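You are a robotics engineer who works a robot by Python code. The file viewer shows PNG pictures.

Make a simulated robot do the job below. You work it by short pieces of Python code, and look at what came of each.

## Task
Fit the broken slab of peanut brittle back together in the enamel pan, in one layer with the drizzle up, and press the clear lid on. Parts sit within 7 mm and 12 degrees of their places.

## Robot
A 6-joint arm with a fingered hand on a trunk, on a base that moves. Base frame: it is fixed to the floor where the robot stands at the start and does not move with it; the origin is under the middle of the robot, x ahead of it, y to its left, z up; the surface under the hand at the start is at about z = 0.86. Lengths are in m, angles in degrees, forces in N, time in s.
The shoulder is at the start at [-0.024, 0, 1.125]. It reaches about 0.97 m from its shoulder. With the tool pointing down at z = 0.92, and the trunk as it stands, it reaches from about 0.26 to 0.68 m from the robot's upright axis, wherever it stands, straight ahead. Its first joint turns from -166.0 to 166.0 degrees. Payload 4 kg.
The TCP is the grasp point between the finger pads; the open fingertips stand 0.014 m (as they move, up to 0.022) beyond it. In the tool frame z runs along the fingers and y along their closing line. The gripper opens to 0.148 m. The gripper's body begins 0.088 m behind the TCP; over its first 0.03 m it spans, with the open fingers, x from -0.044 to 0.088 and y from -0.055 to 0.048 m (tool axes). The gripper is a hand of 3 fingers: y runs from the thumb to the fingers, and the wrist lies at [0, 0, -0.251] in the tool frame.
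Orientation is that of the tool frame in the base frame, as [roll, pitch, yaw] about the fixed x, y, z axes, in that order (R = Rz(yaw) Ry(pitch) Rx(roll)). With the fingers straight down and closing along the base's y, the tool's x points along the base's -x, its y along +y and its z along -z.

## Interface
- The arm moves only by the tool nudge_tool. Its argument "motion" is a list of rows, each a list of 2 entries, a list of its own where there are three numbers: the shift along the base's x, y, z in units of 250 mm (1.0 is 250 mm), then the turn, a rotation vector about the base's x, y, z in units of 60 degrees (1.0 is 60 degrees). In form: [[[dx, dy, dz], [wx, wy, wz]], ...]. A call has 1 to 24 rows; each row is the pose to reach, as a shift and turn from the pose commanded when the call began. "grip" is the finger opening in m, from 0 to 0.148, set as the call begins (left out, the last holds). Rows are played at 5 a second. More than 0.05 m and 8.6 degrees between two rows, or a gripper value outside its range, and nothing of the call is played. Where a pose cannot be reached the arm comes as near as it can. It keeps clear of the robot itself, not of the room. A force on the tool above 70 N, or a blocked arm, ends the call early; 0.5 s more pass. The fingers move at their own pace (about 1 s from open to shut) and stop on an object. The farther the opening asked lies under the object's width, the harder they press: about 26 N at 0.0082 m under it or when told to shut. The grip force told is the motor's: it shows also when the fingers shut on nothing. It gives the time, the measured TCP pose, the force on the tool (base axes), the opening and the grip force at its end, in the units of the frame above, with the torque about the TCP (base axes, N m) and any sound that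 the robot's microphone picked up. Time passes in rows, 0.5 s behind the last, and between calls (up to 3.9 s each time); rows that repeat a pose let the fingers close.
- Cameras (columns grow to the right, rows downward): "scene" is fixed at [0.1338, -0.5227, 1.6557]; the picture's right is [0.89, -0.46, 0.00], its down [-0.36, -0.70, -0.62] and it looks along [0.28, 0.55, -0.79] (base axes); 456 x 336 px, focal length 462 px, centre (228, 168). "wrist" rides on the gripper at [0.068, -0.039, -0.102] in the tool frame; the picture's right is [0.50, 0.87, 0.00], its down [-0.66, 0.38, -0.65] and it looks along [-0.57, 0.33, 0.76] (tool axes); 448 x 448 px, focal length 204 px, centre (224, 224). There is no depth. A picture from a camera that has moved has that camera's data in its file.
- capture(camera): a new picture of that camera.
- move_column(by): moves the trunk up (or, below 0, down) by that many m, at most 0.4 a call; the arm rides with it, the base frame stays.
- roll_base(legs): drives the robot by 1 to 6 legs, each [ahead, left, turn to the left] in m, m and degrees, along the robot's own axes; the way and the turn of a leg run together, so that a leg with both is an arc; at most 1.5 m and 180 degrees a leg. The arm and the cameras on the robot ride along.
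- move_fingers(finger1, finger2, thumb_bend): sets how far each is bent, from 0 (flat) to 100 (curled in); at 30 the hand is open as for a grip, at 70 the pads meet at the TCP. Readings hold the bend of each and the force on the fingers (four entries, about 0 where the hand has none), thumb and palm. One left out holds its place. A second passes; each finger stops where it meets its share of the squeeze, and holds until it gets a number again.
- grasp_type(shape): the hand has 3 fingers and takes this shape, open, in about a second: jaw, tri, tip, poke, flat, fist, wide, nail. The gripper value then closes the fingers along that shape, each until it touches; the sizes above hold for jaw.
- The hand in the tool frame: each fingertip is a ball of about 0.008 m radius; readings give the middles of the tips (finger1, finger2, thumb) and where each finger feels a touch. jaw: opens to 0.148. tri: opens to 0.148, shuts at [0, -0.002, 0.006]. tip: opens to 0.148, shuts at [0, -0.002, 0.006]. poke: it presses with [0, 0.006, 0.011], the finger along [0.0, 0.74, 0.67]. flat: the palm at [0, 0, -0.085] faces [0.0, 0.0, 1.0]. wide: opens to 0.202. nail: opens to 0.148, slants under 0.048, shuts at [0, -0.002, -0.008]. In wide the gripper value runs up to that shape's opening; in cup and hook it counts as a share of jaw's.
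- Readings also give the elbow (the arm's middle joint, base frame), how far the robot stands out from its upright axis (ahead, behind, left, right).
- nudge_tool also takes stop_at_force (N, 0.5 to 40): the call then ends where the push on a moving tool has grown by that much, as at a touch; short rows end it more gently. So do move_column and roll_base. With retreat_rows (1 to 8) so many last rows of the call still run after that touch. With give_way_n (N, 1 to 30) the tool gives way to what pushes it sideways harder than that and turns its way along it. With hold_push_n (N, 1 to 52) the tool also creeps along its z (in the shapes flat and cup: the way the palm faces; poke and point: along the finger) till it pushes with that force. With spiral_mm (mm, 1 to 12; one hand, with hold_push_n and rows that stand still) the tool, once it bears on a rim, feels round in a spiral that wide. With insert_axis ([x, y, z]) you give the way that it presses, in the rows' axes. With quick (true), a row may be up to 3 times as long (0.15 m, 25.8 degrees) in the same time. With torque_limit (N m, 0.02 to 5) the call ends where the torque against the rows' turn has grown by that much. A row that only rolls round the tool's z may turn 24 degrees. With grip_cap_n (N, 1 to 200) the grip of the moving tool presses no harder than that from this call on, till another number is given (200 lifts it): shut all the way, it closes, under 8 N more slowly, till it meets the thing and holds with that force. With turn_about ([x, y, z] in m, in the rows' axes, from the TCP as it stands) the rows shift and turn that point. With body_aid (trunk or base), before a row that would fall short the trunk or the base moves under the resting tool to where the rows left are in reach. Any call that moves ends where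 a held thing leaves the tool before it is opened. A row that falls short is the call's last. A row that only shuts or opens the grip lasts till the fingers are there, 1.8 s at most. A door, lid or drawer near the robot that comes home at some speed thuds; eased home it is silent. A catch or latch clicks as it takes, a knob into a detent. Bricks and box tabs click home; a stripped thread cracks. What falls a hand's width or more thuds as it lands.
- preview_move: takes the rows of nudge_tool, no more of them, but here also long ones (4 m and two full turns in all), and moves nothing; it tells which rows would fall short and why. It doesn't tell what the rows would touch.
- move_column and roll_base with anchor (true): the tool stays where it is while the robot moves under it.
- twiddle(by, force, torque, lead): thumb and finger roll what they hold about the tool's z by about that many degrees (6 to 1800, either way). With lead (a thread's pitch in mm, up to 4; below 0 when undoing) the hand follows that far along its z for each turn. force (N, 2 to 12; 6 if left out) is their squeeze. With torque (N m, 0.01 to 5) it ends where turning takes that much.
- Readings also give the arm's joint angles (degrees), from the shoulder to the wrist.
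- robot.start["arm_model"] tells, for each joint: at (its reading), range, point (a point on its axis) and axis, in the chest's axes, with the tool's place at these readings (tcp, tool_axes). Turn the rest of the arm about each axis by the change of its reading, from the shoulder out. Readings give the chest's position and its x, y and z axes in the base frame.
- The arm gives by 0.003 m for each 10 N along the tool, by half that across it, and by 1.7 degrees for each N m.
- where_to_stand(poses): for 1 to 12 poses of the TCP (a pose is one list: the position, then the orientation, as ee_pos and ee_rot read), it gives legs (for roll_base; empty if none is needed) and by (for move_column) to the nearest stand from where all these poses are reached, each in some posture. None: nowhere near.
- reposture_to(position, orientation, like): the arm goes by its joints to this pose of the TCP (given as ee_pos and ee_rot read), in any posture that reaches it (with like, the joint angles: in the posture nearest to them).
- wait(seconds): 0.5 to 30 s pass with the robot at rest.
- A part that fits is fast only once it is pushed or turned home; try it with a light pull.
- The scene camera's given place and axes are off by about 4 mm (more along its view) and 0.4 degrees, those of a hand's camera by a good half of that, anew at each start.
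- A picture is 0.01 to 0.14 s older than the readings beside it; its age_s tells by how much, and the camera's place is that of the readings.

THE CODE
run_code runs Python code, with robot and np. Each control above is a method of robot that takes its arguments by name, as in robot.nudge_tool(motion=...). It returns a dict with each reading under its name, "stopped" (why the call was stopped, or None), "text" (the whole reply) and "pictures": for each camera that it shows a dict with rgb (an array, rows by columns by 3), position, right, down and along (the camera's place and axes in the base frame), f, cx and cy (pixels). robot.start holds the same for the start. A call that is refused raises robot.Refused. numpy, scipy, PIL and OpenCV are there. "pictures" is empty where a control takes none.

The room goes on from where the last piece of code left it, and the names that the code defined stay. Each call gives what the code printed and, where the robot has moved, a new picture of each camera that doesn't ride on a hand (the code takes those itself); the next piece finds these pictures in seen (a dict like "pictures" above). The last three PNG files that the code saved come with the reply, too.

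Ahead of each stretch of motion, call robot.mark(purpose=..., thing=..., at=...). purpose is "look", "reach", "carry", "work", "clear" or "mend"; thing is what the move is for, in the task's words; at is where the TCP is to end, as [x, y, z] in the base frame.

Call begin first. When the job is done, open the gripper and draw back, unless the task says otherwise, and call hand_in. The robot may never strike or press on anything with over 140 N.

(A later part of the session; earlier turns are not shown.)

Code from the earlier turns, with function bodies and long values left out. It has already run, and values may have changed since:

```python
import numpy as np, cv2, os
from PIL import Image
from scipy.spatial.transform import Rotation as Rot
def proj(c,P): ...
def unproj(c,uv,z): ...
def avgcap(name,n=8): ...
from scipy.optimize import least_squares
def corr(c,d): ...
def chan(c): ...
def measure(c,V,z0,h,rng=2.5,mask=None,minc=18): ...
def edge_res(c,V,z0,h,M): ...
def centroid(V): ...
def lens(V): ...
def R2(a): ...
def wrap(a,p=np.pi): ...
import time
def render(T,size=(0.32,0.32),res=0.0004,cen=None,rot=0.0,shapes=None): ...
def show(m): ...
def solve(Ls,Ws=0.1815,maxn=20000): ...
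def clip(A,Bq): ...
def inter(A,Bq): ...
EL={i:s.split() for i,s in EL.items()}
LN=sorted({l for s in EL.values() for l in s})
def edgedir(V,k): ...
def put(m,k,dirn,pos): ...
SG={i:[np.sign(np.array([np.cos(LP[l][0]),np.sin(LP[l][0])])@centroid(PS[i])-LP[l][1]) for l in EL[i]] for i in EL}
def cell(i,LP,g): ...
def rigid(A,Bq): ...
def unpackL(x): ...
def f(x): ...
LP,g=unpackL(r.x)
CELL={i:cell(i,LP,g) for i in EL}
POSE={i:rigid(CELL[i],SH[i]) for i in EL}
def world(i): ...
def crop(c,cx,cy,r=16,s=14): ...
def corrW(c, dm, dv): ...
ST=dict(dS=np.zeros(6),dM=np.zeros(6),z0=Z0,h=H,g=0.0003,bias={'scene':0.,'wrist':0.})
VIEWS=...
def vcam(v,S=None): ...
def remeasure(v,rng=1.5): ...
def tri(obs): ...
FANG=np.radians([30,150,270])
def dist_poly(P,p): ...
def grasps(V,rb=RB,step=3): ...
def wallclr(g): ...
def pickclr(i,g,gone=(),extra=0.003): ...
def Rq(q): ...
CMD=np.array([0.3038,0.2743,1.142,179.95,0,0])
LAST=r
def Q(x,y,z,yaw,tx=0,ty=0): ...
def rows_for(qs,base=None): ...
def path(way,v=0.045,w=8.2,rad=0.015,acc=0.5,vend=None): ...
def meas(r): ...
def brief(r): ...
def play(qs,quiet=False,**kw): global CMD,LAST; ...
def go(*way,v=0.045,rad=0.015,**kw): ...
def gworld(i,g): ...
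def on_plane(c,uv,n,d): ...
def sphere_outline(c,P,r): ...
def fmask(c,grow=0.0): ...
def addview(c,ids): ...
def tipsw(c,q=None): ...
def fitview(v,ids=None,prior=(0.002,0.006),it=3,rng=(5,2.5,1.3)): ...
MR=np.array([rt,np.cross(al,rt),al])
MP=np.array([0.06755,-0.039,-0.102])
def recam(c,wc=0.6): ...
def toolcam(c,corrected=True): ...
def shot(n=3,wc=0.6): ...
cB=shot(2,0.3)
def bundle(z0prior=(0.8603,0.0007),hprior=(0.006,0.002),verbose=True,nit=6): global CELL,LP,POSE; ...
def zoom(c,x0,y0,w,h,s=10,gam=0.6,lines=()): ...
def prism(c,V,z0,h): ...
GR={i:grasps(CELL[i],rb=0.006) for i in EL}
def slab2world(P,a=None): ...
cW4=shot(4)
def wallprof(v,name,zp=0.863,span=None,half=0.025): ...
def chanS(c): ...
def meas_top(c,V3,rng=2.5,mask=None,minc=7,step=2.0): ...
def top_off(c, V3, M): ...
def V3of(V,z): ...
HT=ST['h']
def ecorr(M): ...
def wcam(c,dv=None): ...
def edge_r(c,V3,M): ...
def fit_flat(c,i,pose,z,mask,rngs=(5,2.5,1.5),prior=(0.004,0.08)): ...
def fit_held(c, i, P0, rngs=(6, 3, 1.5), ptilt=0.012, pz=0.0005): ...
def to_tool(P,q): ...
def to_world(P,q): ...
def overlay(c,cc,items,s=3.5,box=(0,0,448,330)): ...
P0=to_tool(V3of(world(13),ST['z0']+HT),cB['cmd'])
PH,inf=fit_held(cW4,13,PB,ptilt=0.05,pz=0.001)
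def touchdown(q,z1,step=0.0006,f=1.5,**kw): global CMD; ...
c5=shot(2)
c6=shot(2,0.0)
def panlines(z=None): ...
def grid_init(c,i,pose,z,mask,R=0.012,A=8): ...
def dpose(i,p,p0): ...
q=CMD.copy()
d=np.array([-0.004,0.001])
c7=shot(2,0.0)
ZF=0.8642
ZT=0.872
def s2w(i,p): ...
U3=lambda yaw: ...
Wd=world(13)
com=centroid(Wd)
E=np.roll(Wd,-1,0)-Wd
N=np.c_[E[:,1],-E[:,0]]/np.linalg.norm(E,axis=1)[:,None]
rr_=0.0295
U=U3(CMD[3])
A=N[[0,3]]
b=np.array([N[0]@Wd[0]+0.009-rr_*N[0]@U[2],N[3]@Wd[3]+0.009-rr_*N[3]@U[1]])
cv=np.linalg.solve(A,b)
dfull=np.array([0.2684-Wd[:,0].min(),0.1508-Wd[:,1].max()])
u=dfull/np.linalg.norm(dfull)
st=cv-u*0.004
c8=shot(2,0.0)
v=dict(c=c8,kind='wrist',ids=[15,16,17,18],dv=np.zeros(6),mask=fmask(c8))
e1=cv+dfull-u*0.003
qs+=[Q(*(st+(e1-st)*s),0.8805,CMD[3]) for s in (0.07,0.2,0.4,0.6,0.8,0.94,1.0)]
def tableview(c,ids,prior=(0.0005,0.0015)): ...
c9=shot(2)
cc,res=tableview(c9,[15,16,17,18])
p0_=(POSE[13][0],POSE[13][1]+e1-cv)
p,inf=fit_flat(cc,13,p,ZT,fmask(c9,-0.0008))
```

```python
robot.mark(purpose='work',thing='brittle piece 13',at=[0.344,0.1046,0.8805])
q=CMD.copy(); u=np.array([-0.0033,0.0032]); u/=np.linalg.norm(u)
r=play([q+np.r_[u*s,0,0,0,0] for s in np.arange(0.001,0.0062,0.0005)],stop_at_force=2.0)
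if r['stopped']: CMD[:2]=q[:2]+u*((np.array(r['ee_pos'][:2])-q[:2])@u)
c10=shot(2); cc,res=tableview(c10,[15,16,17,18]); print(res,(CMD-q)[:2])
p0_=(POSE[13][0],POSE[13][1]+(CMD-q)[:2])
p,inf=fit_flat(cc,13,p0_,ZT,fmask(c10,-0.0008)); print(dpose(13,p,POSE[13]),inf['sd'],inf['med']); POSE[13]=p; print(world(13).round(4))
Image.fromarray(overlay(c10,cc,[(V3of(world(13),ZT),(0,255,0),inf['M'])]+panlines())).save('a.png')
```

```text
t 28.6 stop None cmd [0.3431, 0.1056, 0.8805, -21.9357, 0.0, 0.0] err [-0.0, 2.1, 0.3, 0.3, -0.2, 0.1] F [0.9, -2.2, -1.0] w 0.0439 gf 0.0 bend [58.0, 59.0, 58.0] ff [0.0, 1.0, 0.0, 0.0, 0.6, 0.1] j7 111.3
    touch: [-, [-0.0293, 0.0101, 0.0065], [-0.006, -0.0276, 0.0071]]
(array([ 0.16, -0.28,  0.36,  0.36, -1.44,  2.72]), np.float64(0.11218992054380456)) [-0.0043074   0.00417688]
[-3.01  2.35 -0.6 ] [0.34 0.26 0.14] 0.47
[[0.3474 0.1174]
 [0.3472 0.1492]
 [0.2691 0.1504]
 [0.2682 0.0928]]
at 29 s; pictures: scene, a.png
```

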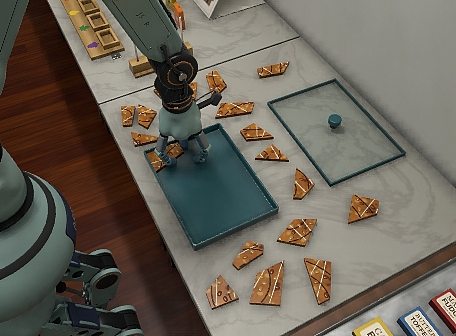

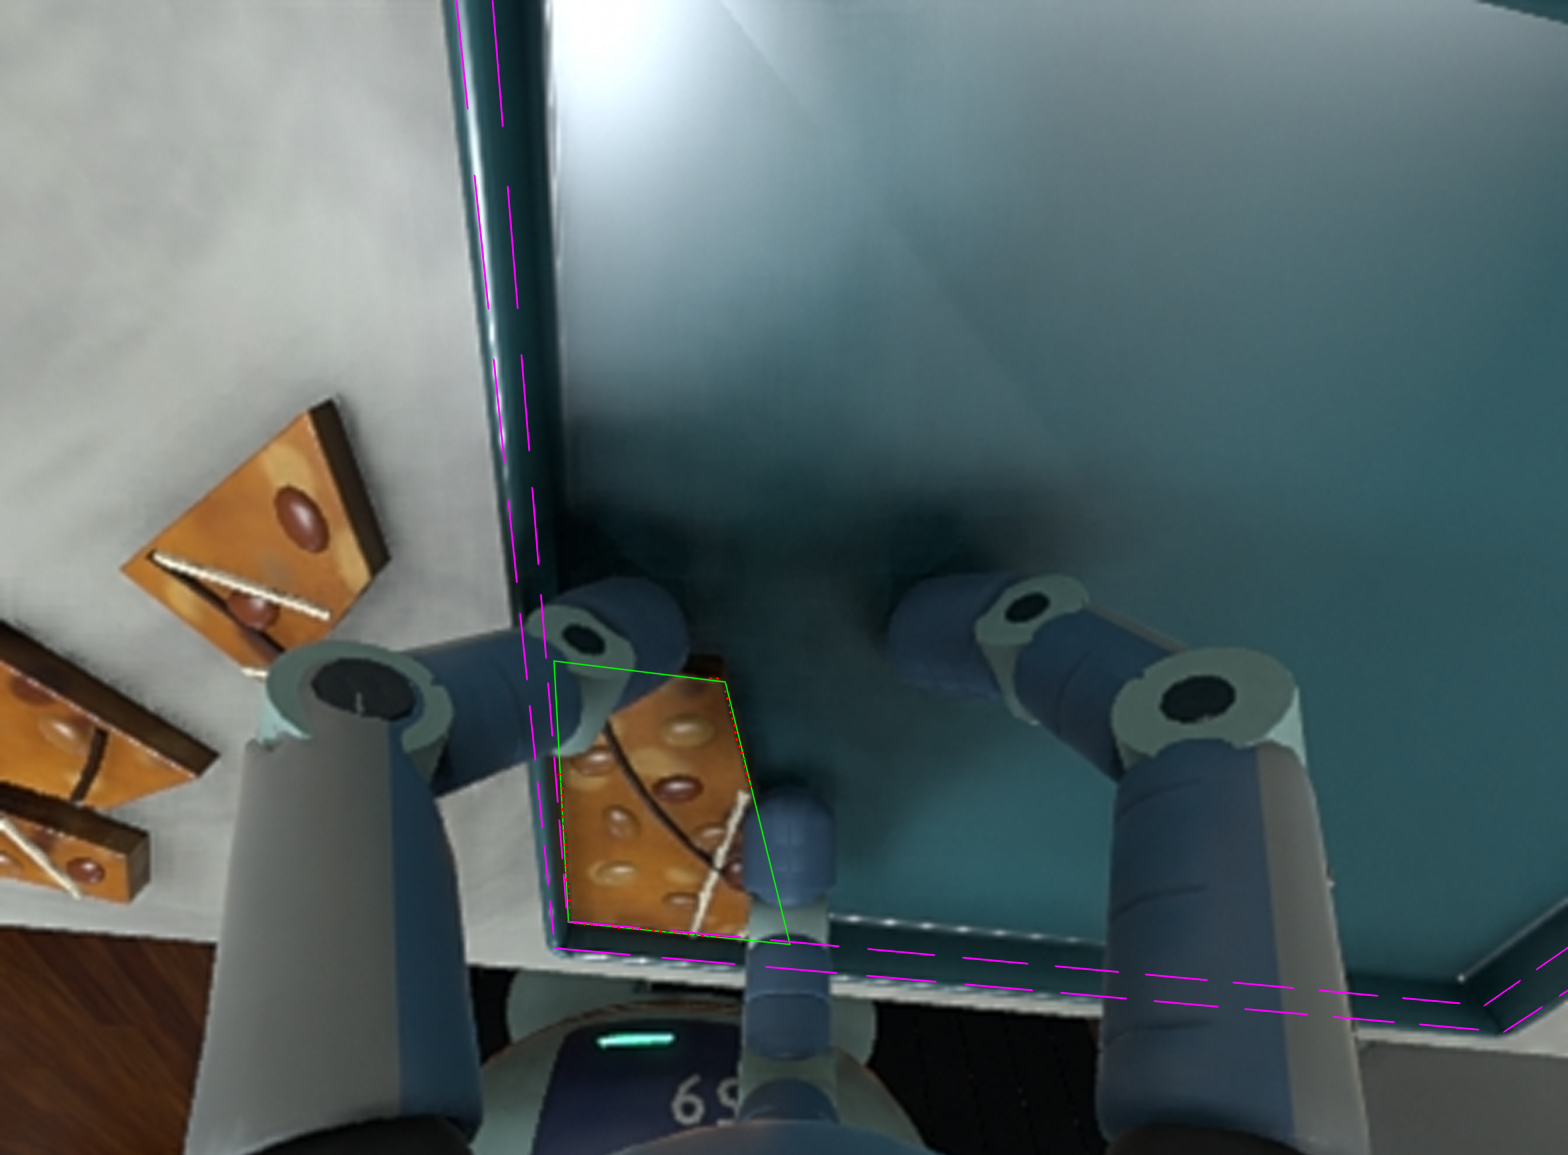

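```python
PAN=dict(c=np.array([0.3601,0.0188]),a=0.0,L=0.2630,W=0.1830); ZRIM=0.8803; Z0=ST['z0']
PL=[13]; ZTOP={i:Z0+HT for i in EL}; ZTOP[13]=ZT
def nominal(i):
    a=-np.pi/2+PAN['a']; return a,PAN['c']-R2(a)@np.array([LP['RIGHT'][1],LP['TOP'][1]])/2
def wpoly(i,p): return CELL[i]@R2(p[0]).T+p[1]
def normals(V): E=np.roll(V,-1,0)-V; return np.c_[E[:,1],-E[:,0]]/np.linalg.norm(E,axis=1)[:,None]
def wall_line(l):
    n={'BOT':(-1,0),'TOP':(1,0),'LEFT':(0,1),'RIGHT':(0,-1)}[l]; n=R2(PAN['a'])@np.array(n,float)
    return n,n@PAN['c']+(PAN['W'] if l in('BOT','TOP') else PAN['L'])/2
WALLS=('BOT','TOP','LEFT','RIGHT')
def shared(i,j):
    for e,l in enumerate(EL[i]):
        if l in EL[j] and l not in WALLS:
            f=EL[j].index(l)
            if SG[i][e]==SG[j][f]: continue
            a,b=CELL[i][e],CELL[i][(e+1)%len(CELL[i])]; Ln=np.linalg.norm(b-a); t=(b-a)/Ln
            s=sorted([(CELL[j][f]-a)@t,(CELL[j][(f+1)%len(CELL[j])]-a)@t]); s0,s1=max(0,s[0]),min(Ln,s[1])
            if s1-s0>0.002: return e,f,np.array([a+s0*t,a+s1*t])
    return None
NB={i:[j for j in EL if j!=i and shared(i,j)] for i in EL}
def gaps(i,p,j,PO=None):
    if j in WALLS:
        e=EL[i].index(j); n,d=wall_line(j); return d-wpoly(i,p)[[e,(e+1)%len(CELL[i])]]@n
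    e,f,P=shared(i,j); Wj=wpoly(j,(PO or POSE)[j]); return (P@R2(p[0]).T+p[1]-Wj[f])@normals(Wj)[f]
def movep(i,p,x):
    ce=centroid(CELL[i]); a=p[0]+x[2]; return a,R2(p[0])@ce+p[1]+np.array(x[:2])-R2(a)@ce
def seat(i,want):
    p0=nominal(i)
    r=least_squares(lambda x:np.r_[np.concatenate([gaps(i,movep(i,p0,x*[1e-3,1e-3,0.02]),j)*1e3-g for j,g in want.items()]),x*[0.02,0.02,0.7]],np.zeros(3))
    return movep(i,p0,r.x*[1e-3,1e-3,0.02])
def report(i,p=None):
    p=p or POSE[i]
    print(' piece',i,'off nominal',dpose(i,p,nominal(i)),'gaps',{j:(gaps(i,p,j)*1e3).round(1).tolist() for j in [l for l in EL[i] if l in WALLS]+[j for j in NB[i] if j in PL]})
def fspheres(r):
    out=[]
    for k in range(3):
        u=np.array([np.cos(FANG[k]),np.sin(FANG[k]),0]); d=0.036-r
        tip=u*r+[0,0,0.006]; dj=u*(r+(0.0075+0.3*d if k==2 else 0.0145+0.25*d))+[0,0,-0.0135 if k==2 else -0.011]; mj=u*(0.0585-0.45*d)+[0,0,-0.0415]
        out.append([(tip+(dj-tip)*s,0.009+0.0012*s) for s in np.linspace(0,1,6)]+[(dj+(mj-dj)*s,0.0102) for s in (0.33,0.67,1)])
    return np.array([[p for p,_ in f] for f in out]),np.array([q for _,q in out[0]])
def dist_pts(P,X):
    E=np.roll(P,-1,0)-P; D=X[:,None]-P[None]; s=np.clip((D*E).sum(-1)/(E**2).sum(1),0,1)
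    d=np.linalg.norm(D-s[...,None]*E,axis=-1).min(1); ins=((E[:,0]*D[...,1]-E[:,1]*D[...,0])>0).all(1); return np.where(ins,0,d)
def obstacles(skip=()):
    ob=[(j,world(j),ZTOP[j]) for j in EL if j not in skip]
    w,l=PAN['W']/2,PAN['L']/2; t=0.0037
    for nm,(x0,x1,y0,y1) in dict(BOT=(-w-t,-w,-l-t,l+t),TOP=(w,w+t,-l-t,l+t),LEFT=(-w-t,w+t,l,l+t),RIGHT=(-w-t,w+t,-l-t,-l)).items():
        ob.append((nm,np.array([[x0,y0],[x1,y0],[x1,y1],[x0,y1]])@R2(PAN['a']).T+PAN['c'],ZRIM))
    return ob
def clearance(q,r,skip=(),ob=None):
    C,rad=fspheres(r); Wp=to_world(C.reshape(-1,3),q); rad=np.tile(rad,3); best=[(9,None)]*3
    for j,P,zt in (ob or obstacles(skip)):
        if np.linalg.norm(P-q[:2],axis=1).min()>0.2: continue
        d=(np.hypot(dist_pts(P,Wp[:,:2]),np.maximum(Wp[:,2]-zt,0))-rad).reshape(3,-1).min(1)
        best=[(d[k],j) if d[k]<best[k][0] else best[k] for k in range(3)]
    return best
def fmt(cl): return [(round(float(d)*1e3,1),j) for d,j in cl]
ZPICK=0.8760; ZSET=0.8800
def j7(q):
    return 89.5+np.degrees(np.arctan2(q[1]-0.11,q[0]+0.024))-q[3]
def options(i,edges,bmax=6):
    gs=[g for g in GR[i] if sorted(EL[i][e] for e in g['es'])==sorted(edges.split())]; b0=min(g['beta'] for g in gs); out=[]
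    rot=np.degrees(wrap(nominal(i)[0]-POSE[i][0],2*np.pi))
    for g in gs:
        if g['beta']>b0+bmax: continue
        c,y0=gworld(i,g); cp=R2(nominal(i)[0])@g['c']+nominal(i)[1]
        for k in range(-2,4):
            yw=y0+120*k; qp=Q(*c,ZPICK,yw); qs=Q(*cp,ZSET,yw+rot)
            if max(abs(j7(qp)),abs(j7(qs)))>158: continue
            dirs=U3(yw)@R2(POSE[i][0]); fe=[EL[i][g['es'][int(np.argmax(g['U']@d))]] for d in dirs]
            out.append(dict(i=i,g=g,qp=qp,qs=qs,fe=fe,rot=rot))
    return out
def showopt(i,edges,bmax=6):
    O=options(i,edges,bmax); ob=obstacles([i])
    for k,o in enumerate(O):
        g=o['g']; print(k,o['fe'],'b%.0f r%.1f mg%.0f com%.0f'%(g['beta'],g['r']*1e3,g['mg']*1e3,g['com']*1e3),'yaw %.0f->%.0f'%(o['qp'][3],o['qs'][3]),'pick',fmt(clearance(o['qp'],g['r']+0.0045,ob=ob)),'place',fmt(clearance(o['qs']+[0,0,0.009,0,0,0],g['r']+0.003,skip=[i])))
    return O
GR={i:grasps(CELL[i],rb=0.006) for i in EL}
print(NB); report(13); print(CMD)
O=showopt(2,'K M L',3); _=showopt(1,'D N BOT',3)
```

```text
{0: [3, 4, 10, 15, 17], 1: [2, 7, 16], 2: [1, 7, 10, 11, 13], 3: [0, 8, 12, 17], 4: [0, 7, 10, 17], 5: [6, 7, 8, 9, 12, 16, 17], 6: [5, 8, 9], 7: [1, 2, 4, 5, 16, 17], 8: [3, 5, 6, 12], 9: [5, 6, 14, 16], 10: [0, 2, 4, 11, 15], 11: [2, 10, 13, 18], 12: [3, 5, 8, 17], 13: [2, 11], 14: [9, 16], 15: [0, 10, 18], 16: [1, 5, 7, 9, 14], 17: [0, 3, 4, 5, 7, 12], 18: [11, 15]}
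 piece 13 off nominal [-1.5   1.69 -0.86] gaps {'LEFT': [1.1, -0.1], 'BOT': [0.5, -0.4]}
[  0.34311623   0.10560704   0.8805     -21.93573753   0.
   0.        ]
0 ['K', 'L', 'M'] b36 r28.9 mg16 com-8 yaw 8->51 pick [(46.8, 3), (27.4, 3), (36.7, 1)] place [(13.3, 13), (41.6, 13), (2.0, 13)]
1 ['M', 'K', 'L'] b36 r28.9 mg16 com-8 yaw 128->171 pick [(29.9, 1), (46.8, 3), (29.5, 3)] place [(2.0, 13), (13.3, 13), (41.6, 13)]
2 ['K', 'L', 'M'] b36 r28.8 mg13 com-9 yaw 11->54 pick [(49.6, 3), (25.7, 3), (36.4, 1)] place [(11.4, 13), (41.2, 13), (2.0, 13)]
3 ['M', 'K', 'L'] b36 r28.8 mg13 com-9 yaw 131->174 pick [(29.5, 1), (49.6, 3), (28.1, 3)] place [(2.0, 13), (11.4, 13), (41.2, 13)]
0 ['N', 'D', 'BOT'] b33 r29.9 mg24 com3 yaw 55->69 pick [(66.7, 12), (18.4, 2), (9.4, 12)] place [(40.2, 'BOT'), (19.9, 'BOT'), (-4.6, 'BOT')]
1 ['BOT', 'N', 'D'] b33 r29.9 mg24 com3 yaw 175->189 pick [(6.7, 12), (66.7, 12), (23.7, 2)] place [(-4.6, 'BOT'), (40.2, 'BOT'), (19.9, 'BOT')]
2 ['N', 'D', 'BOT'] b30 r29.9 mg26 com4 yaw 58->72 pick [(66.0, 12), (20.2, 2), (9.4, 12)] place [(39.6, 'BOT'), (22.0, 'BOT'), (-4.6, 'BOT')]
3 ['BOT', 'N', 'D'] b30 r29.9 mg26 com4 yaw 178->192 pick [(6.7, 12), (66.0, 12), (25.8, 2)] place [(-4.6, 'BOT'), (39.6, 'BOT'), (22.0, 'BOT')]
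4 ['N', 'D', 'BOT'] b32 r29.9 mg24 com6 yaw 61->75 pick [(65.4, 12), (22.2, 2), (9.4, 12)] place [(38.9, 'BOT'), (24.1, 'BOT'), (-4.5, 'BOT')]
5 ['BOT', 'N', 'D'] b32 r29.9 mg24 com6 yaw 181->195 pick [(6.7, 12), (65.4, 12), (27.9, 2)] place [(-4.5, 'BOT'), (38.9, 'BOT'), (24.1, 'BOT')]
at 29 s; pictures: none, as the robot has not moved
```

```python
ZSAFE=0.908
def wgrip(r): return round(2*(r-0.008),4)
def reach(o,extra=0.0045,z=ZPICK):
    q=o['qp'].copy(); q[2]=z; robot.mark(purpose='reach',thing='brittle piece %d'%o['i'],at=[float(x) for x in q[:3]])
    top=q.copy(); top[2]=ZSAFE+0.004
    qs=path([top,q+[0,0,0.006,0,0,0]],rad=0.018)+[q+[0,0,0.002,0,0,0],q]
    return play(qs,grip=wgrip(o['g']['r']+extra))
def look(ids=None,show=None,upd=True,name='a.png',init=()):
    c=shot(3); mask=fmask(c,-0.0005); cc=wcam(c); items=[]
    for i in (EL if ids is None else ids):
        ce=np.r_[centroid(world(i)),ZTOP[i]]; dcam=np.linalg.norm(ce-cc['pos']); uv=proj(cc,ce)
        if (ce-cc['pos'])@cc['R'][2]<0.04 or dcam>0.3 or not(-20<uv[0]<468 and -20<uv[1]<330): continue
        p=POSE[i]
        if i in init: p=grid_init(cc,i,p,ZTOP[i],mask,R=0.006)
        p,inf=fit_flat(cc,i,p,ZTOP[i],mask,rngs=(3,2,1.5),prior=(0.002,0.04))
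        good=inf['n']>=25 and max(inf['sd'][1:])<0.5 and inf['sd'][0]<0.7 and inf['med']<1.0
        if inf['n']>=15: print('  see',i,dpose(i,p,POSE[i]),inf['sd'],inf['n'],inf['med'],'*' if good else '')
        if (upd and good and (upd is True or i in upd)) or i in init: POSE[i]=p
        items.append((V3of(wpoly(i,p),ZTOP[i]),(0,255,0),inf['M']))
    Image.fromarray(overlay(c,cc,items+panlines(),3)).save(name); return c
robot.mark(purpose='clear',thing='brittle piece 13',at=[0.348,0.101,0.905])
r=go(CMD+[0.003,-0.003,0.002,0,0,0],CMD+[0.005,-0.005,0.025,0,0,0],rad=0.003)
c_=look([13],name='b.png'); report(13)
o=O[0]; r=reach(o); print(r['fingertips'])
cP=look([j for j in EL if j not in PL],upd=[2])
```

```text
t 29.4 stop None cmd [0.3481, 0.1006, 0.9055, -21.9357, 0.0, 0.0] err [-0.7, -0.5, -0.1, 0.3, -0.1, 0.0] F [-0.3, 0.1, 0.4] w 0.044 gf 0.2 bend [58.0, 59.0, 58.0] ff [0.0, 0.0, 0.0, 0.0, 0.0, 0.0] j7 110.1
  see 13 [0.31 0.48 0.07] [0.36 0.25 0.15] 55 0.39 *
 piece 13 off nominal [-1.19  2.18 -0.78] gaps {'LEFT': [0.6, -0.5], 'BOT': [0.8, -0.0]}
t 31.6 stop None cmd [0.5338, 0.1818, 0.876, 7.8872, 0.0, 0.0] err [-0.1, -0.3, -0.6, -0.1, -0.0, 0.1] F [-0.4, -0.7, 0.0] w 0.0516 gf 0.1 bend [56.0, 57.0, 56.0] ff [0.0, 0.1, 0.1, 0.1, 0.0, 0.0] j7 90.5
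[[0.0291, 0.0174, 0.0059], [-0.0287, 0.0158, 0.0066], [0.0001, -0.0344, 0.0056]]
  see 1 [ 0.13 -0.19  0.17] [0.27 0.07 0.1 ] 119 0.41 *
  see 2 [1.1  0.03 0.66] [0.27 0.27 0.15] 84 0.99 *
  see 3 [ 0.29  0.1  -0.49] [0.89 0.26 0.18] 50 0.49 
  see 12 [0.78 0.18 0.14] [0.66 0.17 0.27] 49 0.24 *
at 32 s; pictures: scene, b.png, a.png
```

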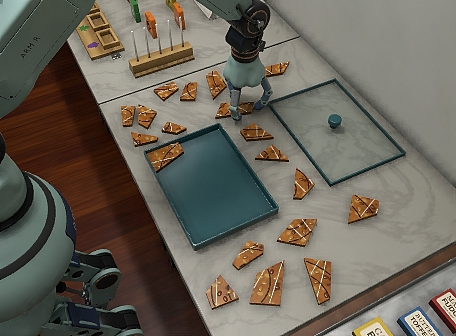

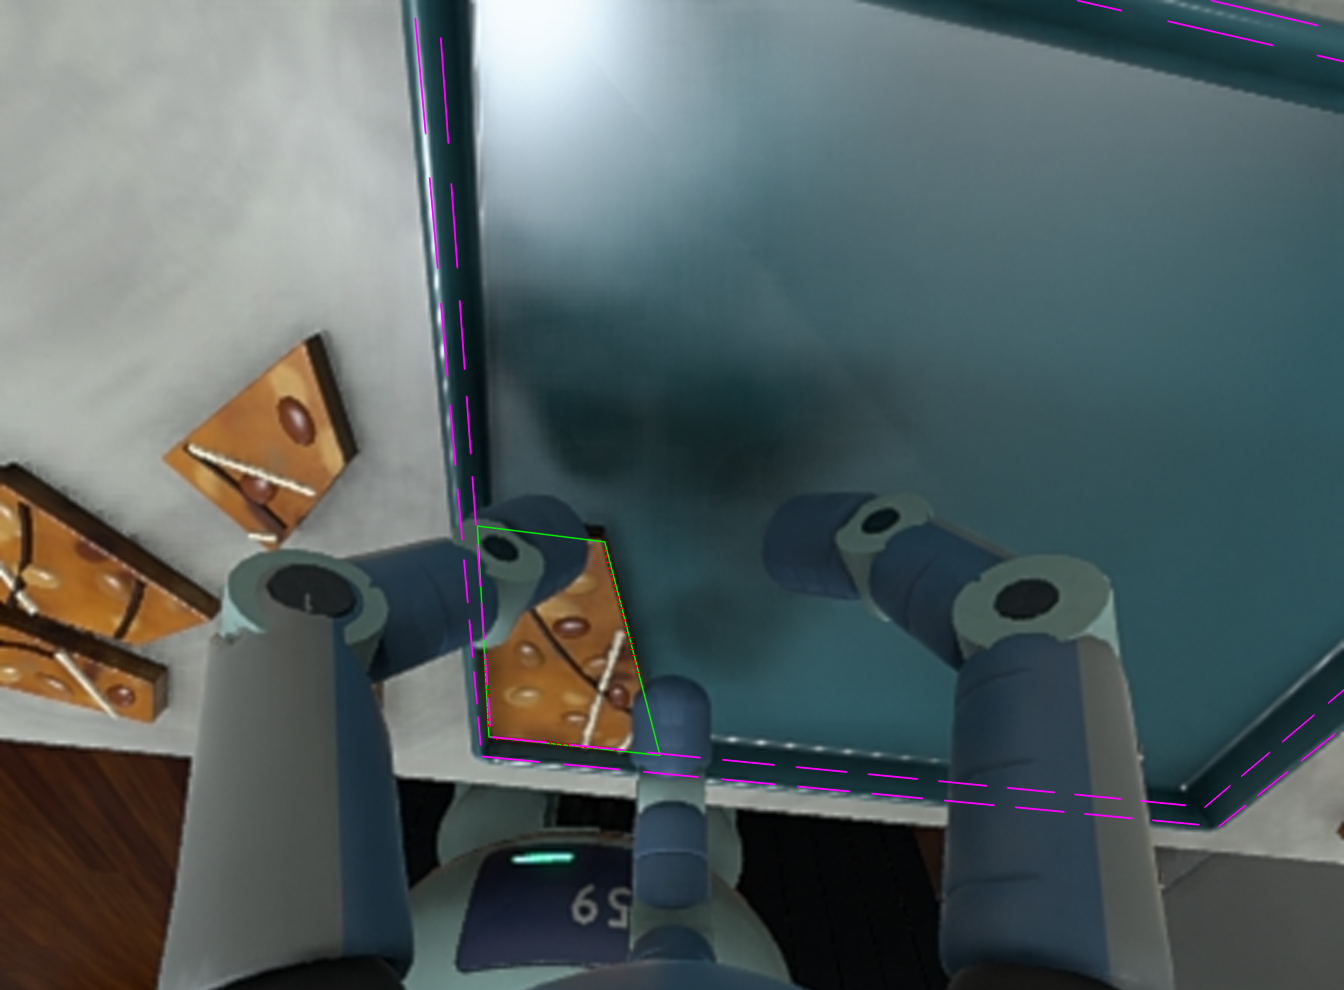

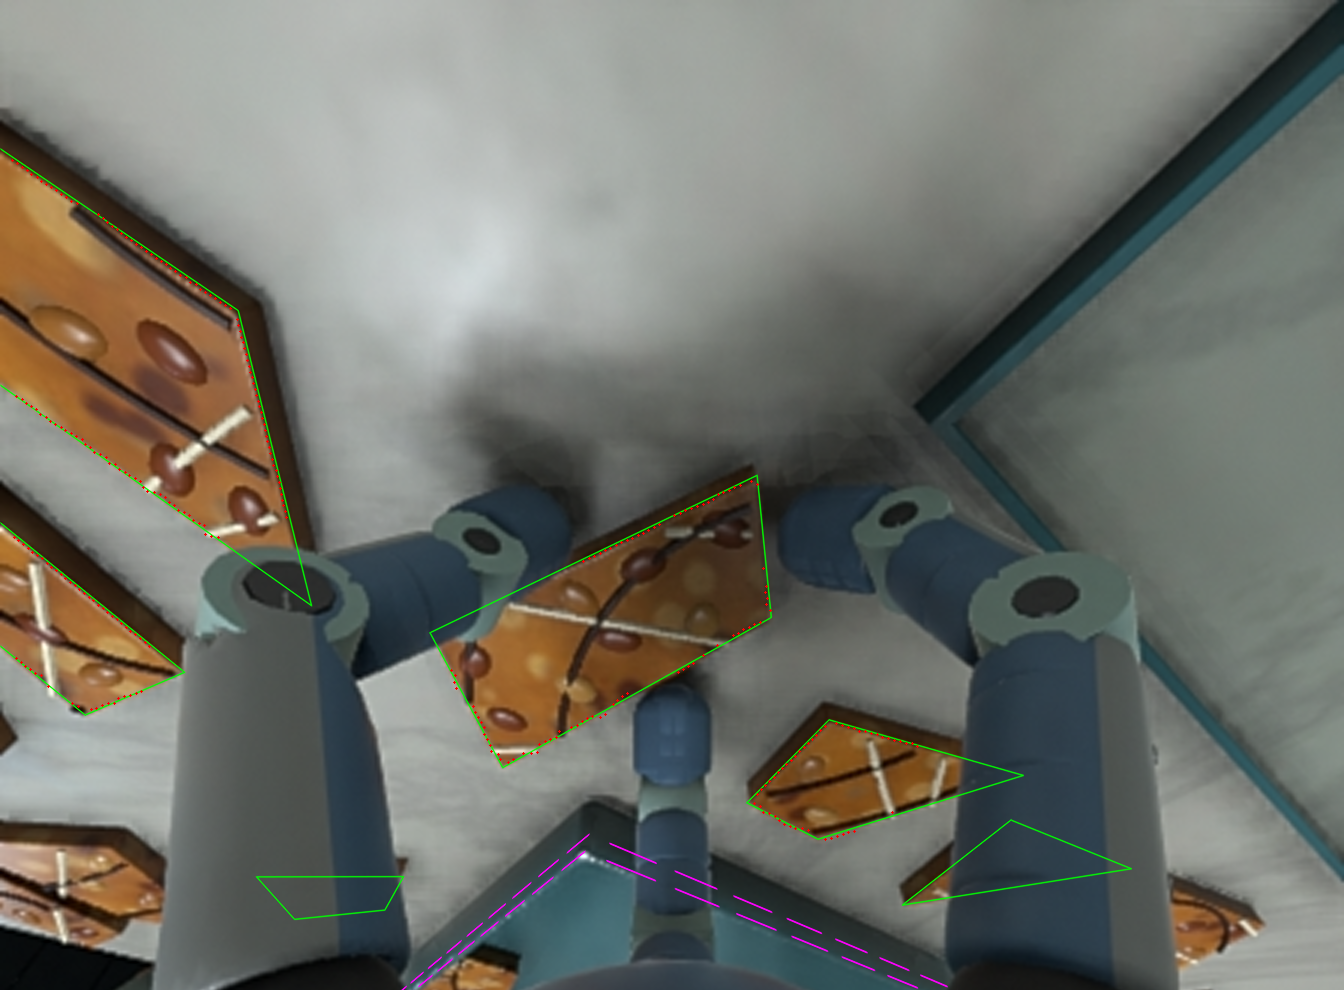

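```python
PAR={}; PRI={}
def setp(k,v,mean=None,sd=None):
    PAR[k]=np.array(v,float).ravel().copy()
    if sd is not None: PRI[k]=(np.array(v if mean is None else mean,float).ravel().copy(),np.array(sd,float).ravel())
for l in LN:
    if l in('BOT','LEFT'): setp('L'+l,LP[l],sd=[1e-6,1e-7])
    elif l in WALLS: setp('L'+l,LP[l],sd=[1e-6,0.02])
    else: setp('L'+l,LP[l],sd=[0.2,0.03])
setp('g',ST['g'],0.0003,0.001); setp('dS',ST['dS'],np.zeros(6),[.004]*3+[.007]*3); setp('dM',ST['dM'],np.zeros(6),[.0022]*3+[.004]*3)
setp('z0',ST['z0'],0.8603,0.0005); setp('h',ST['h'],0.007,0.002); setp('zf',0.8642,0.8642,0.001); setp('bs',[0.,0.],[0,0],[0.15,0.15]); setp('bt',[-0.00035,-0.00025],[-0.0003,0],[0.0004,0.0003])
OBS=[]; INST={}; CNT=[0]
def newinst(i,p):
    CNT[0]+=1; k='I%d_%d'%(i,CNT[0]); ce=centroid(CELL[i]); setp(k,[p[0],*(R2(p[0])@ce+p[1])],sd=[0.2,0.01,0.01]); INST[k]=ce; return k
def instpose(k,P=None):
    x=(P or PAR)[k]; return x[0],x[1:3]-R2(x[0])@INST[k]
def newview(c,dv=None,sd=(0.0004,0.0012)):
    if 'key' not in c: CNT[0]+=1; c['key']='V%d'%CNT[0]; setp(c['key'],np.zeros(6) if dv is None else dv,np.zeros(6),np.repeat(sd,3))
    return c['key']
def ocam(o,P):
    if o['cam']=='scene': return corr(o['c'],P['dS'])
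    if o['cam']=='tool': return corrW(dict(pos=MP,R=MR,f=o['c']['f'],cx=224.,cy=224.),P['dM'],np.zeros(6))
    return corrW(o['c'],P['dM'],P[o['c']['key']])
def opoly(o,P):
    i=o['i']; C=cell(i,{l:P['L'+l] for l in EL[i]},P['g'][0])
    if o['cam']=='tool':
        x=P[o['inst']]; return Rot.from_rotvec(x[3:]).apply(o['R0'].apply(V3of(C-o['ce'],0)))+x[:3]
    a,t=instpose(o['inst'],P); return V3of(C@R2(a).T+t,P[o['zk']][0]+P['h'][0])
def ores(o,P):
    c=ocam(o,P); V3=opoly(o,P)
    if o['type']=='sil': return (edge_res(c,V3[:,:2],P['z0'][0],P['h'][0],o['M'])+P['bs'][int(o['cam']!='scene')])/0.3
    off,s=top_off(c,V3,o['M']); return (off-P['bt'][0]-P['bt'][1]*np.clip(o['M'][:,1],0,1.5))/np.hypot(0.3*s,0.00008)
def okeys(o):
    k=['L'+l for l in EL[o['i']]]+['g',o['inst']]+(['dS'] if o['cam']=='scene' else ['dM'])+['bs' if o['type']=='sil' else 'bt']
    if o['cam']!='tool': k+=[o['zk'],'h']
    if o['cam']=='wrist': k+=[o['c']['key']]
    return k
def omeas(o,rng=1.5):
    c=ocam(o,PAR); V3=opoly(o,PAR)
    if o['type']=='sil': c['B']=chan(o['c']); o['M']=measure(c,V3[:,:2],PAR['z0'][0],PAR['h'][0],rng,o['mask'])
    else:
        c['S']=chanS(o['c']); M=meas_top(c,V3,rng,o['mask']); o['M']=M[M[:,1]>-1.0]
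def solve_all(nit=3,verbose=True,remeas=True):
    global LP,CELL,HT,ZT,ZF,Z0,GR
    keys=list(PAR); idx={}; n=0
    for k in keys: idx[k]=np.arange(n,n+len(PAR[k])); n+=len(PAR[k])
    for it in range(nit):
        Hs=np.zeros((n,n)); b=np.zeros(n); es=[]
        for o in OBS:
            if remeas and it==1 or 'M' not in o: omeas(o,o.get('rng',1.5) if 'M' not in o else 1.5)
            if len(o['M'])<3: continue
            e=ores(o,PAR)
            if 'J' not in o or o['J'].shape[0]!=len(e) or it==1:
                cols=[]
                for k in okeys(o):
                    for j in range(len(PAR[k])):
                        old=PAR[k][j]; PAR[k][j]=old+1e-6; cols.append((ores(o,PAR)-e)/1e-6); PAR[k][j]=old
                o['J']=np.array(cols).T
            ii=np.concatenate([idx[k] for k in okeys(o)]); J=o['J']; w=0.3/(1+e*e/(3.0 if it==0 else 1.2)); es.append(e)
            Hs[np.ix_(ii,ii)]+=(J*w[:,None]).T@J; b[ii]+=J.T@(w*e)
        for k,(m,sd) in PRI.items(): Hs[idx[k],idx[k]]+=1/sd**2; b[idx[k]]+=(PAR[k]-m)/sd**2
        D=1/np.sqrt(np.diag(Hs)); Hn=Hs*D[:,None]*D[None]; dx=-D*np.linalg.solve(Hn,b*D)
        for k in keys: PAR[k]+=dx[idx[k]]
    old=CELL; LP={l:PAR['L'+l].copy() for l in LN}; ST.update(g=PAR['g'][0],dS=PAR['dS'].copy(),dM=PAR['dM'].copy(),z0=PAR['z0'][0],h=PAR['h'][0])
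    CELL={i:cell(i,LP,ST['g']) for i in EL}; HT=ST['h']; Z0=ST['z0']; ZF=PAR['zf'][0]; ZT=ZF+HT
    for i in EL:
        if CUR.get(i): POSE[i]=instpose(CUR[i])
        else: th,t=rigid(CELL[i],old[i]@R2(POSE[i][0]).T+POSE[i][1]); POSE[i]=(th,t)
        ZTOP[i]=ZT if i in PL else Z0+HT
    if verbose:
        sd=D*np.sqrt(np.diag(np.linalg.inv(Hn)))
        print('slab %.1f %.1f g %.2f+-%.2f z0 %.4f h %.2f zf %.4f'%(LP['RIGHT'][1]*1e3,LP['TOP'][1]*1e3,ST['g']*1e3,sd[idx['g']][0]*1e3,Z0,HT*1e3,ZF),'bt',(PAR['bt']*1e3).round(2),'dM',(ST['dM']*1e3).round(1),'med %.2f'%np.median(np.abs(np.concatenate(es))),'maxshape %.2f'%max(np.abs(lens(CELL[i])-lens(old[i])).max()*1e3 for i in EL))
def ecorr(M): return PAR['bt'][0]+PAR['bt'][1]*np.clip(M[:,1],0,1.5)
P13=rigid(CELL[13],to_world(P0,cB['cmd'])[:,:2])
TAB={i:newinst(i,P13 if i==13 else POSE[i]) for i in EL}; CUR=dict(TAB); CUR[13]=newinst(13,POSE[13])
for k,v in enumerate(VIEWS):
    if v['kind']=='wrist': newview(v['c'],v['dv'])
    for i in v['ids']:
        OBS.append(dict(c=v['c'],cam=v['kind'],i=i,inst=TAB[i],zk='z0',type='sil' if k<4 else 'top',mask=v['mask'],rng=2.5))
        if k==3: OBS.append(dict(c=v['c'],cam=v['kind'],i=i,inst=TAB[i],zk='z0',type='top',mask=v['mask'],rng=2.5))
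def addobs(c,ids,sd=(0.0004,0.0012)):
    newview(c,sd=sd); mask=fmask(c,-0.0005)
    for i in ids: OBS.append(dict(c=c,cam='wrist',i=i,inst=CUR[i],zk='zf' if i in PL else 'z0',type='top',mask=mask,rng=2.5))
def addheld(c,i,P3,pz=0.0006):
    ce=centroid(CELL[i]); A=V3of(CELL[i]-ce,0); m=A.mean(0); R0,_=Rot.align_vectors(np.vstack([P3-P3.mean(0),[[0,0,-0.03]]]),np.vstack([A-m,[[0,0,0.03]]])); t=P3.mean(0)-R0.apply(m)
    CNT[0]+=1; k='H%d_%d'%(i,CNT[0]); setp(k,[*t,0,0,0],sd=[0.003,0.003,pz,0.015,0.015,0.05])
    o=dict(c=c,cam='tool',i=i,inst=k,R0=R0,ce=ce,type='top',mask=fmask(c,-0.0008),rng=2.5); OBS.append(o); return o
addheld(cW4,13,PH); addobs(c_,[13,15,16,17,18]); addobs(cP,[1,2,3,12])
t0=time.time(); solve_all(4); solve_all(4); print(time.time()-t0); report(13)
def grab(i,cap=6):
    r=play([CMD.copy()],grip=0.0,grip_cap_n=cap); print(r['fingertips']); return r
r=grab(2)
```

```text
slab 261.1 180.8 g 0.40+-0.13 z0 0.8601 h 6.55 zf 0.8642 bt [-0.38  0.02] dM [-0.1  1.1 -2.7 -4.6 -0.7 -2.7] med 0.42 maxshape 0.57
slab 261.5 181.0 g 0.42+-0.13 z0 0.8602 h 6.57 zf 0.8642 bt [-0.39  0.05] dM [-0.1  1.1 -2.7 -4.4 -0.6 -2.9] med 0.43 maxshape 0.16
6.019218444824219
 piece 13 off nominal [ 0.92  1.55 -0.39] gaps {'LEFT': [-0.1, -0.6], 'BOT': [2.5, 2.1]}
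t 32.5 stop None cmd [0.5338, 0.1818, 0.876, 7.8872, 0.0, 0.0] err [-0.1, -0.3, -0.4, -0.2, -0.0, 0.1] F [1.2, 1.3, -0.3] w 0.0427 gf 5.9 bend [60.0, 59.0, 58.0] ff [2.8, 3.5, 0.0, 0.0, 4.0, 0.0] j7 90.5
    touch: [[0.0194, 0.0088, 0.0055], [-0.0217, 0.0089, 0.0065], [-0.0028, -0.0239, 0.0077]]
[[0.0245, 0.0138, 0.0051], [-0.025, 0.016, 0.0053], [0.0007, -0.0294, 0.006]]
at 33 s; pictures: scene
```

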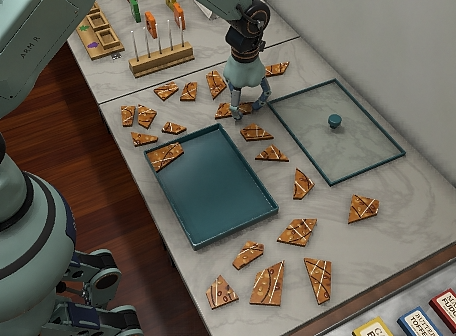

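```python
cG=shot(2)
kfin=CUR[13]
pA=(POSE[13][0],POSE[13][1]+np.array([0.0345,-0.026])); pA=grid_init(wcam(c5),13,pA,0.872,fmask(c5)); pA=fit_flat(wcam(c5),13,pA,0.872,fmask(c5))[0]
CUR[13]=newinst(13,pA)
for c_x in (c5,c6,c7,c8): addobs(c_x,[13,15,16,17,18],sd=(0.0008,0.0015))
CUR[13]=kfin; addobs(c10,[13,15,16,17,18])
PRI['zf']=(np.array([0.8648]),np.array([0.001]))
solve_all(4); solve_all(4); report(13)
for k in (c5,c6,c7,c8,c10,c_,cP): print((PAR[k['key']]*1e3).round(1))
```

```text
slab 262.5 181.3 g 0.48+-0.12 z0 0.8602 h 6.57 zf 0.8649 bt [-0.39 -0.01] dM [-0.1  1.2 -2.7 -4.1 -0.4 -3.3] med 0.40 maxshape 0.33
slab 262.5 181.2 g 0.46+-0.12 z0 0.8602 h 6.57 zf 0.8649 bt [-0.39 -0.01] dM [-0.1  1.2 -2.7 -4.  -0.3 -3.3] med 0.40 maxshape 0.12
 piece 13 off nominal [-0.19  0.66 -0.59] gaps {'LEFT': [0.5, -0.3], 'BOT': [1.4, 0.8]}
[ 0.2  0.1 -0.4  0.6  0.5  1.1]
[-0.1  0.7 -0.4  0.4 -0.3 -0.2]
[ 0.3 -0.3  0.2 -0.4 -0.7 -1. ]
[-1.   0.8 -0.8  0.   0.2 -0.5]
[ 0.1 -0.2 -0.2 -0.3 -0.2  0.5]
[ 0.3 -0.2  0.3  0.3 -0.2  0.6]
[-0.4 -0.1 -0.  -0.3  0.3 -0.4]
at 33 s; pictures: none, as the robot has not moved
```

```python
def inhand(i,c,P0=None,wide=True):
    if P0 is None: P0=to_tool(V3of(world(i),ZTOP[i]),c['cmd'])
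    P,inf=fit_held(c,i,P0,rngs=(7,4,2,1.5) if wide else (3,2,1.5),ptilt=0.02); print('  in hand',i,inf['d'],inf['n'],inf['med'],'z',(P[:,2]*1e3).round(1)); return P,inf
def hand_for(i,P,pose,z,yaw0):
    # level hand pose that puts the held polygon P (tool frame) at pose
    A=np.c_[P[:,0],-P[:,1]]; th,t=rigid(A,wpoly(i,pose)); return Q(*t,z,yaw0+wrap(np.degrees(th)-yaw0,360))
def carry(i,q,zsafe=0.915):
    robot.mark(purpose='carry',thing='brittle piece %d'%i,at=[float(x) for x in q[:3]]); CUR[i]=None
    q0=CMD.copy(); up=q0.copy(); up[2]=zsafe; top=q.copy(); top[2]=zsafe
    save=CMD.copy(); CMD[2]+=0.003
    qs=[CMD.copy()]+path([up,top,q+[0,0,0.004,0,0,0]],rad=0.014)+[q+[0,0,0.001,0,0,0],q]; CMD[:]=save
    return play(qs)
def check_held(i,P,ids=None,name='a.png',add=True):
    c=shot(3); P,inf=inhand(i,c,P,False); cc=wcam(c); Pw=Rot.as_matrix(c['tR'])@P.T; Pw=Pw.T+c['tp']
    mask=heldmask(c,P); items=[(Pw,(0,255,255),inf['M'])]; seen=[]
    for j in (PL if ids is None else ids):
        p,f=fit_flat(cc,j,POSE[j],ZTOP[j],mask,rngs=(2.5,1.5),prior=(0.001,0.02))
        if f['n']>=15: print('  see',j,dpose(j,p,POSE[j]),f['sd'],f['n'],f['med'])
        items.append((V3of(world(j),ZTOP[j]),(0,255,0),f['M']))
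    if add: addheld(c,i,P)
    p=rigid(CELL[i],Pw[:,:2]); report(i,p)
    Image.fromarray(overlay(c,cc,items+panlines(),3)).save(name); return c,P,p
def heldmask(c,P):
    m=fmask(c,-0.0005); uv=proj(toolcam(c),np.vstack([P,P+[0,0,HT]])); m2=np.zeros_like(m); cv2.fillConvexPoly(m2,cv2.convexHull(np.round(uv).astype(np.int32)),1)
    return m|cv2.dilate(m2,np.ones((7,7),np.uint8))
PH,inf=inhand(2,cG)
ZDROP=0.889
pd=seat(2,{13:2.5,'BOT':2.5}); q=hand_for(2,PH,pd,ZDROP,o['qs'][3]); print(q,fmt(clearance(q,o['g']['r']+0.004,skip=[2])))
r=carry(2,q); c,PH,p=check_held(2,PH)
```

```text
in hand 2 [-1.26  0.09  0.04  1.59  0.02 -0.96] 68 0.71 z [ 8.3  9.2 10.1  9.5]
[ 0.33029295  0.09080441  0.889      49.64004609  0.          0.        ] [(14.8, 13), (41.8, 13), (2.6, 13)]
t 34.5 stop stopped in row 8: the held thing left the tool; the commanded pose is now the measured one cmd [0.3303, 0.0908, 0.889, 49.64, 0.0, 0.0] err [72.0, 32.3, 26.8, -14.4, 0.2, -0.6] F [0.3, -0.6, 0.3] w 0.0246 gf 0.1 bend [63.0, 63.0, 63.0] ff [0.0, 0.0, 0.0, 0.0, 0.1, 0.1] j7 56.5
  in hand 2 [0. 0. 0. 0. 0. 0.] 0 0.0 z [ 8.3  9.2 10.1  9.5]
 piece 2 off nominal [29.32 14.67 -6.13] gaps {'BOT': [31.8, 26.5], 13: [1.7, -6.2]}
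at 35 s; pictures: scene, a.png
```

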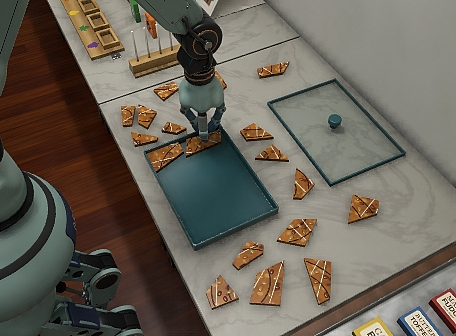

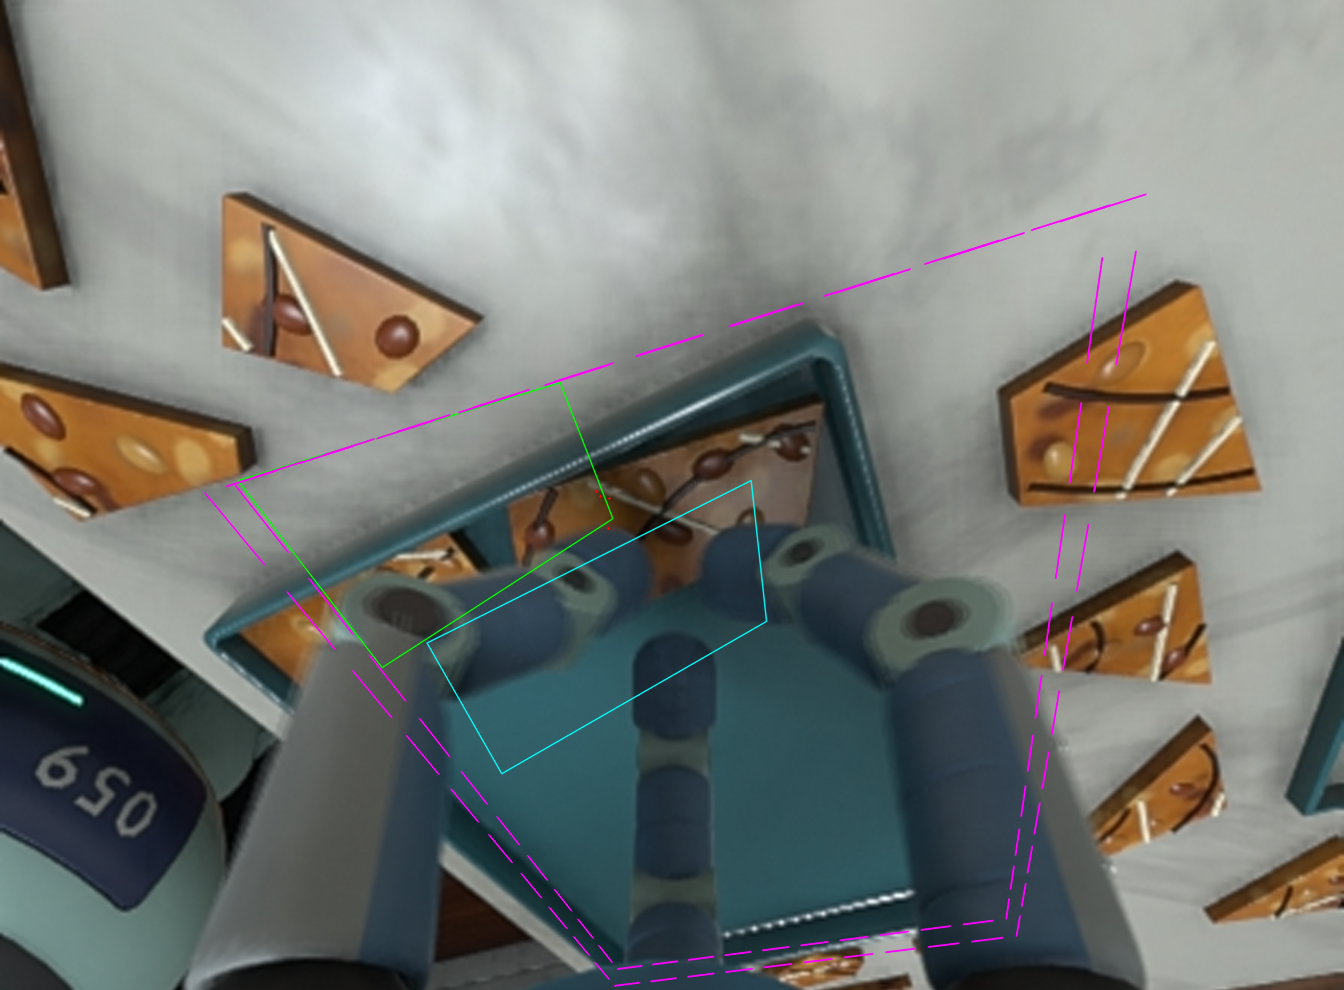

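```python
OBS.pop()
print(LAST['text'])
CMD=meas(LAST); c=shot(1,0.0); c=shot(3,0.0); c['tips']=c['tips']*[0.45,0.45,1]
v=dict(c=c,kind='wrist',ids=[3,4,5,15,16,18],dv=np.zeros(6),mask=fmask(c,0.002)); print(fitview(v,prior=(0.001,0.003)),c['tp'],c['meas'])
cc={**vcam(v),'S':chanS(c)}
uvs=np.array([(822,402),(808,560),(505,495)])/3; Pq=unproj(cc,uvs,ZT)[:,:2]; print(Pq)
th,t=rigid(CELL[2][[3,0]],Pq[[0,2]]); p=grid_init(cc,2,(th,t),ZT,v['mask'],R=0.006); p,inf=fit_flat(cc,2,p,ZT,v['mask']); print(inf['sd'],inf['med'],inf['n'])
POSE[2]=p; ZTOP[2]=ZT; print(world(2).round(4),dpose(2,p,nominal(2)))
Image.fromarray(overlay(c,cc,[(V3of(world(j),ZT),(0,255,0),None) for j in (2,13)]+panlines(),3)).save('a.png')
s=avgcap('scene',4); cs=corr(s,ST['dS']); Image.fromarray(overlay(s,cs,[(V3of(world(j),ZT),(0,255,0),None) for j in (2,13)],9,(135,100,245,190))).save('b.png')
```

```text
time: 34.5
ee_pos: [0.4023, 0.1231, 0.9158]
ee_rot: [179.8, -0.6, 35.2]
force: [0.3, -0.6, 0.3]
moment: [-0.05, -0.04, -0.02]
width: 0.0246
grasp_force: 0.1
shape: jaw
bend: [63.0, 63.0, 63.0]
finger forces: [0.0, 0.0, 0.0, 0.0, 0.1, 0.1]
fingertips: [[0.0178, 0.0101, 0.0068], [-0.0179, 0.0113, 0.0051], [0.0, -0.021, 0.0056]]
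joint angles: [-1.6, 20.2, 0.0, 120.2, -0.1, 31.4, 56.5]
elbow: [0.1826, 0.1119, 1.4411]
joints allow a turn about the tool's z of: [110.0, -230.0]
trunk travel left (down, up): [-0.275, 0.042]
robot x, y, heading: [-0.0002, 0.1096, 0.1]
stands out: [0.464, 0.278, 0.351, 0.26]
chest position: [-0.0533, 0.1093, 1.1299]
chest axes: [[0.9912, -0.0001, -0.1326], [0.0001, 1.0, -0.0001], [0.1326, 0.0001, 0.9912]]
stopped in row 8: the held thing left the tool; the commanded pose is now the measured one
(array([-0.14,  0.35, -0.33, -3.6 ,  0.07, -2.32]), np.float64(0.15399034734478265)) [0.4024054  0.12291662 0.91592105] [ 0.4023      0.1231      0.9158     35.19895279  0.18242602 -0.60557352]
[[0.4478309  0.13776676]
 [0.4326904  0.09818904]
 [0.36720358 0.1499489 ]]
[0.23 0.42 0.11] 0.25 46
[[0.3666 0.1488]
 [0.3451 0.1041]
 [0.4345 0.1065]
 [0.4492 0.1382]] [ 89.08  42.69 -25.72]
at 35 s; pictures: a.png, b.png
```

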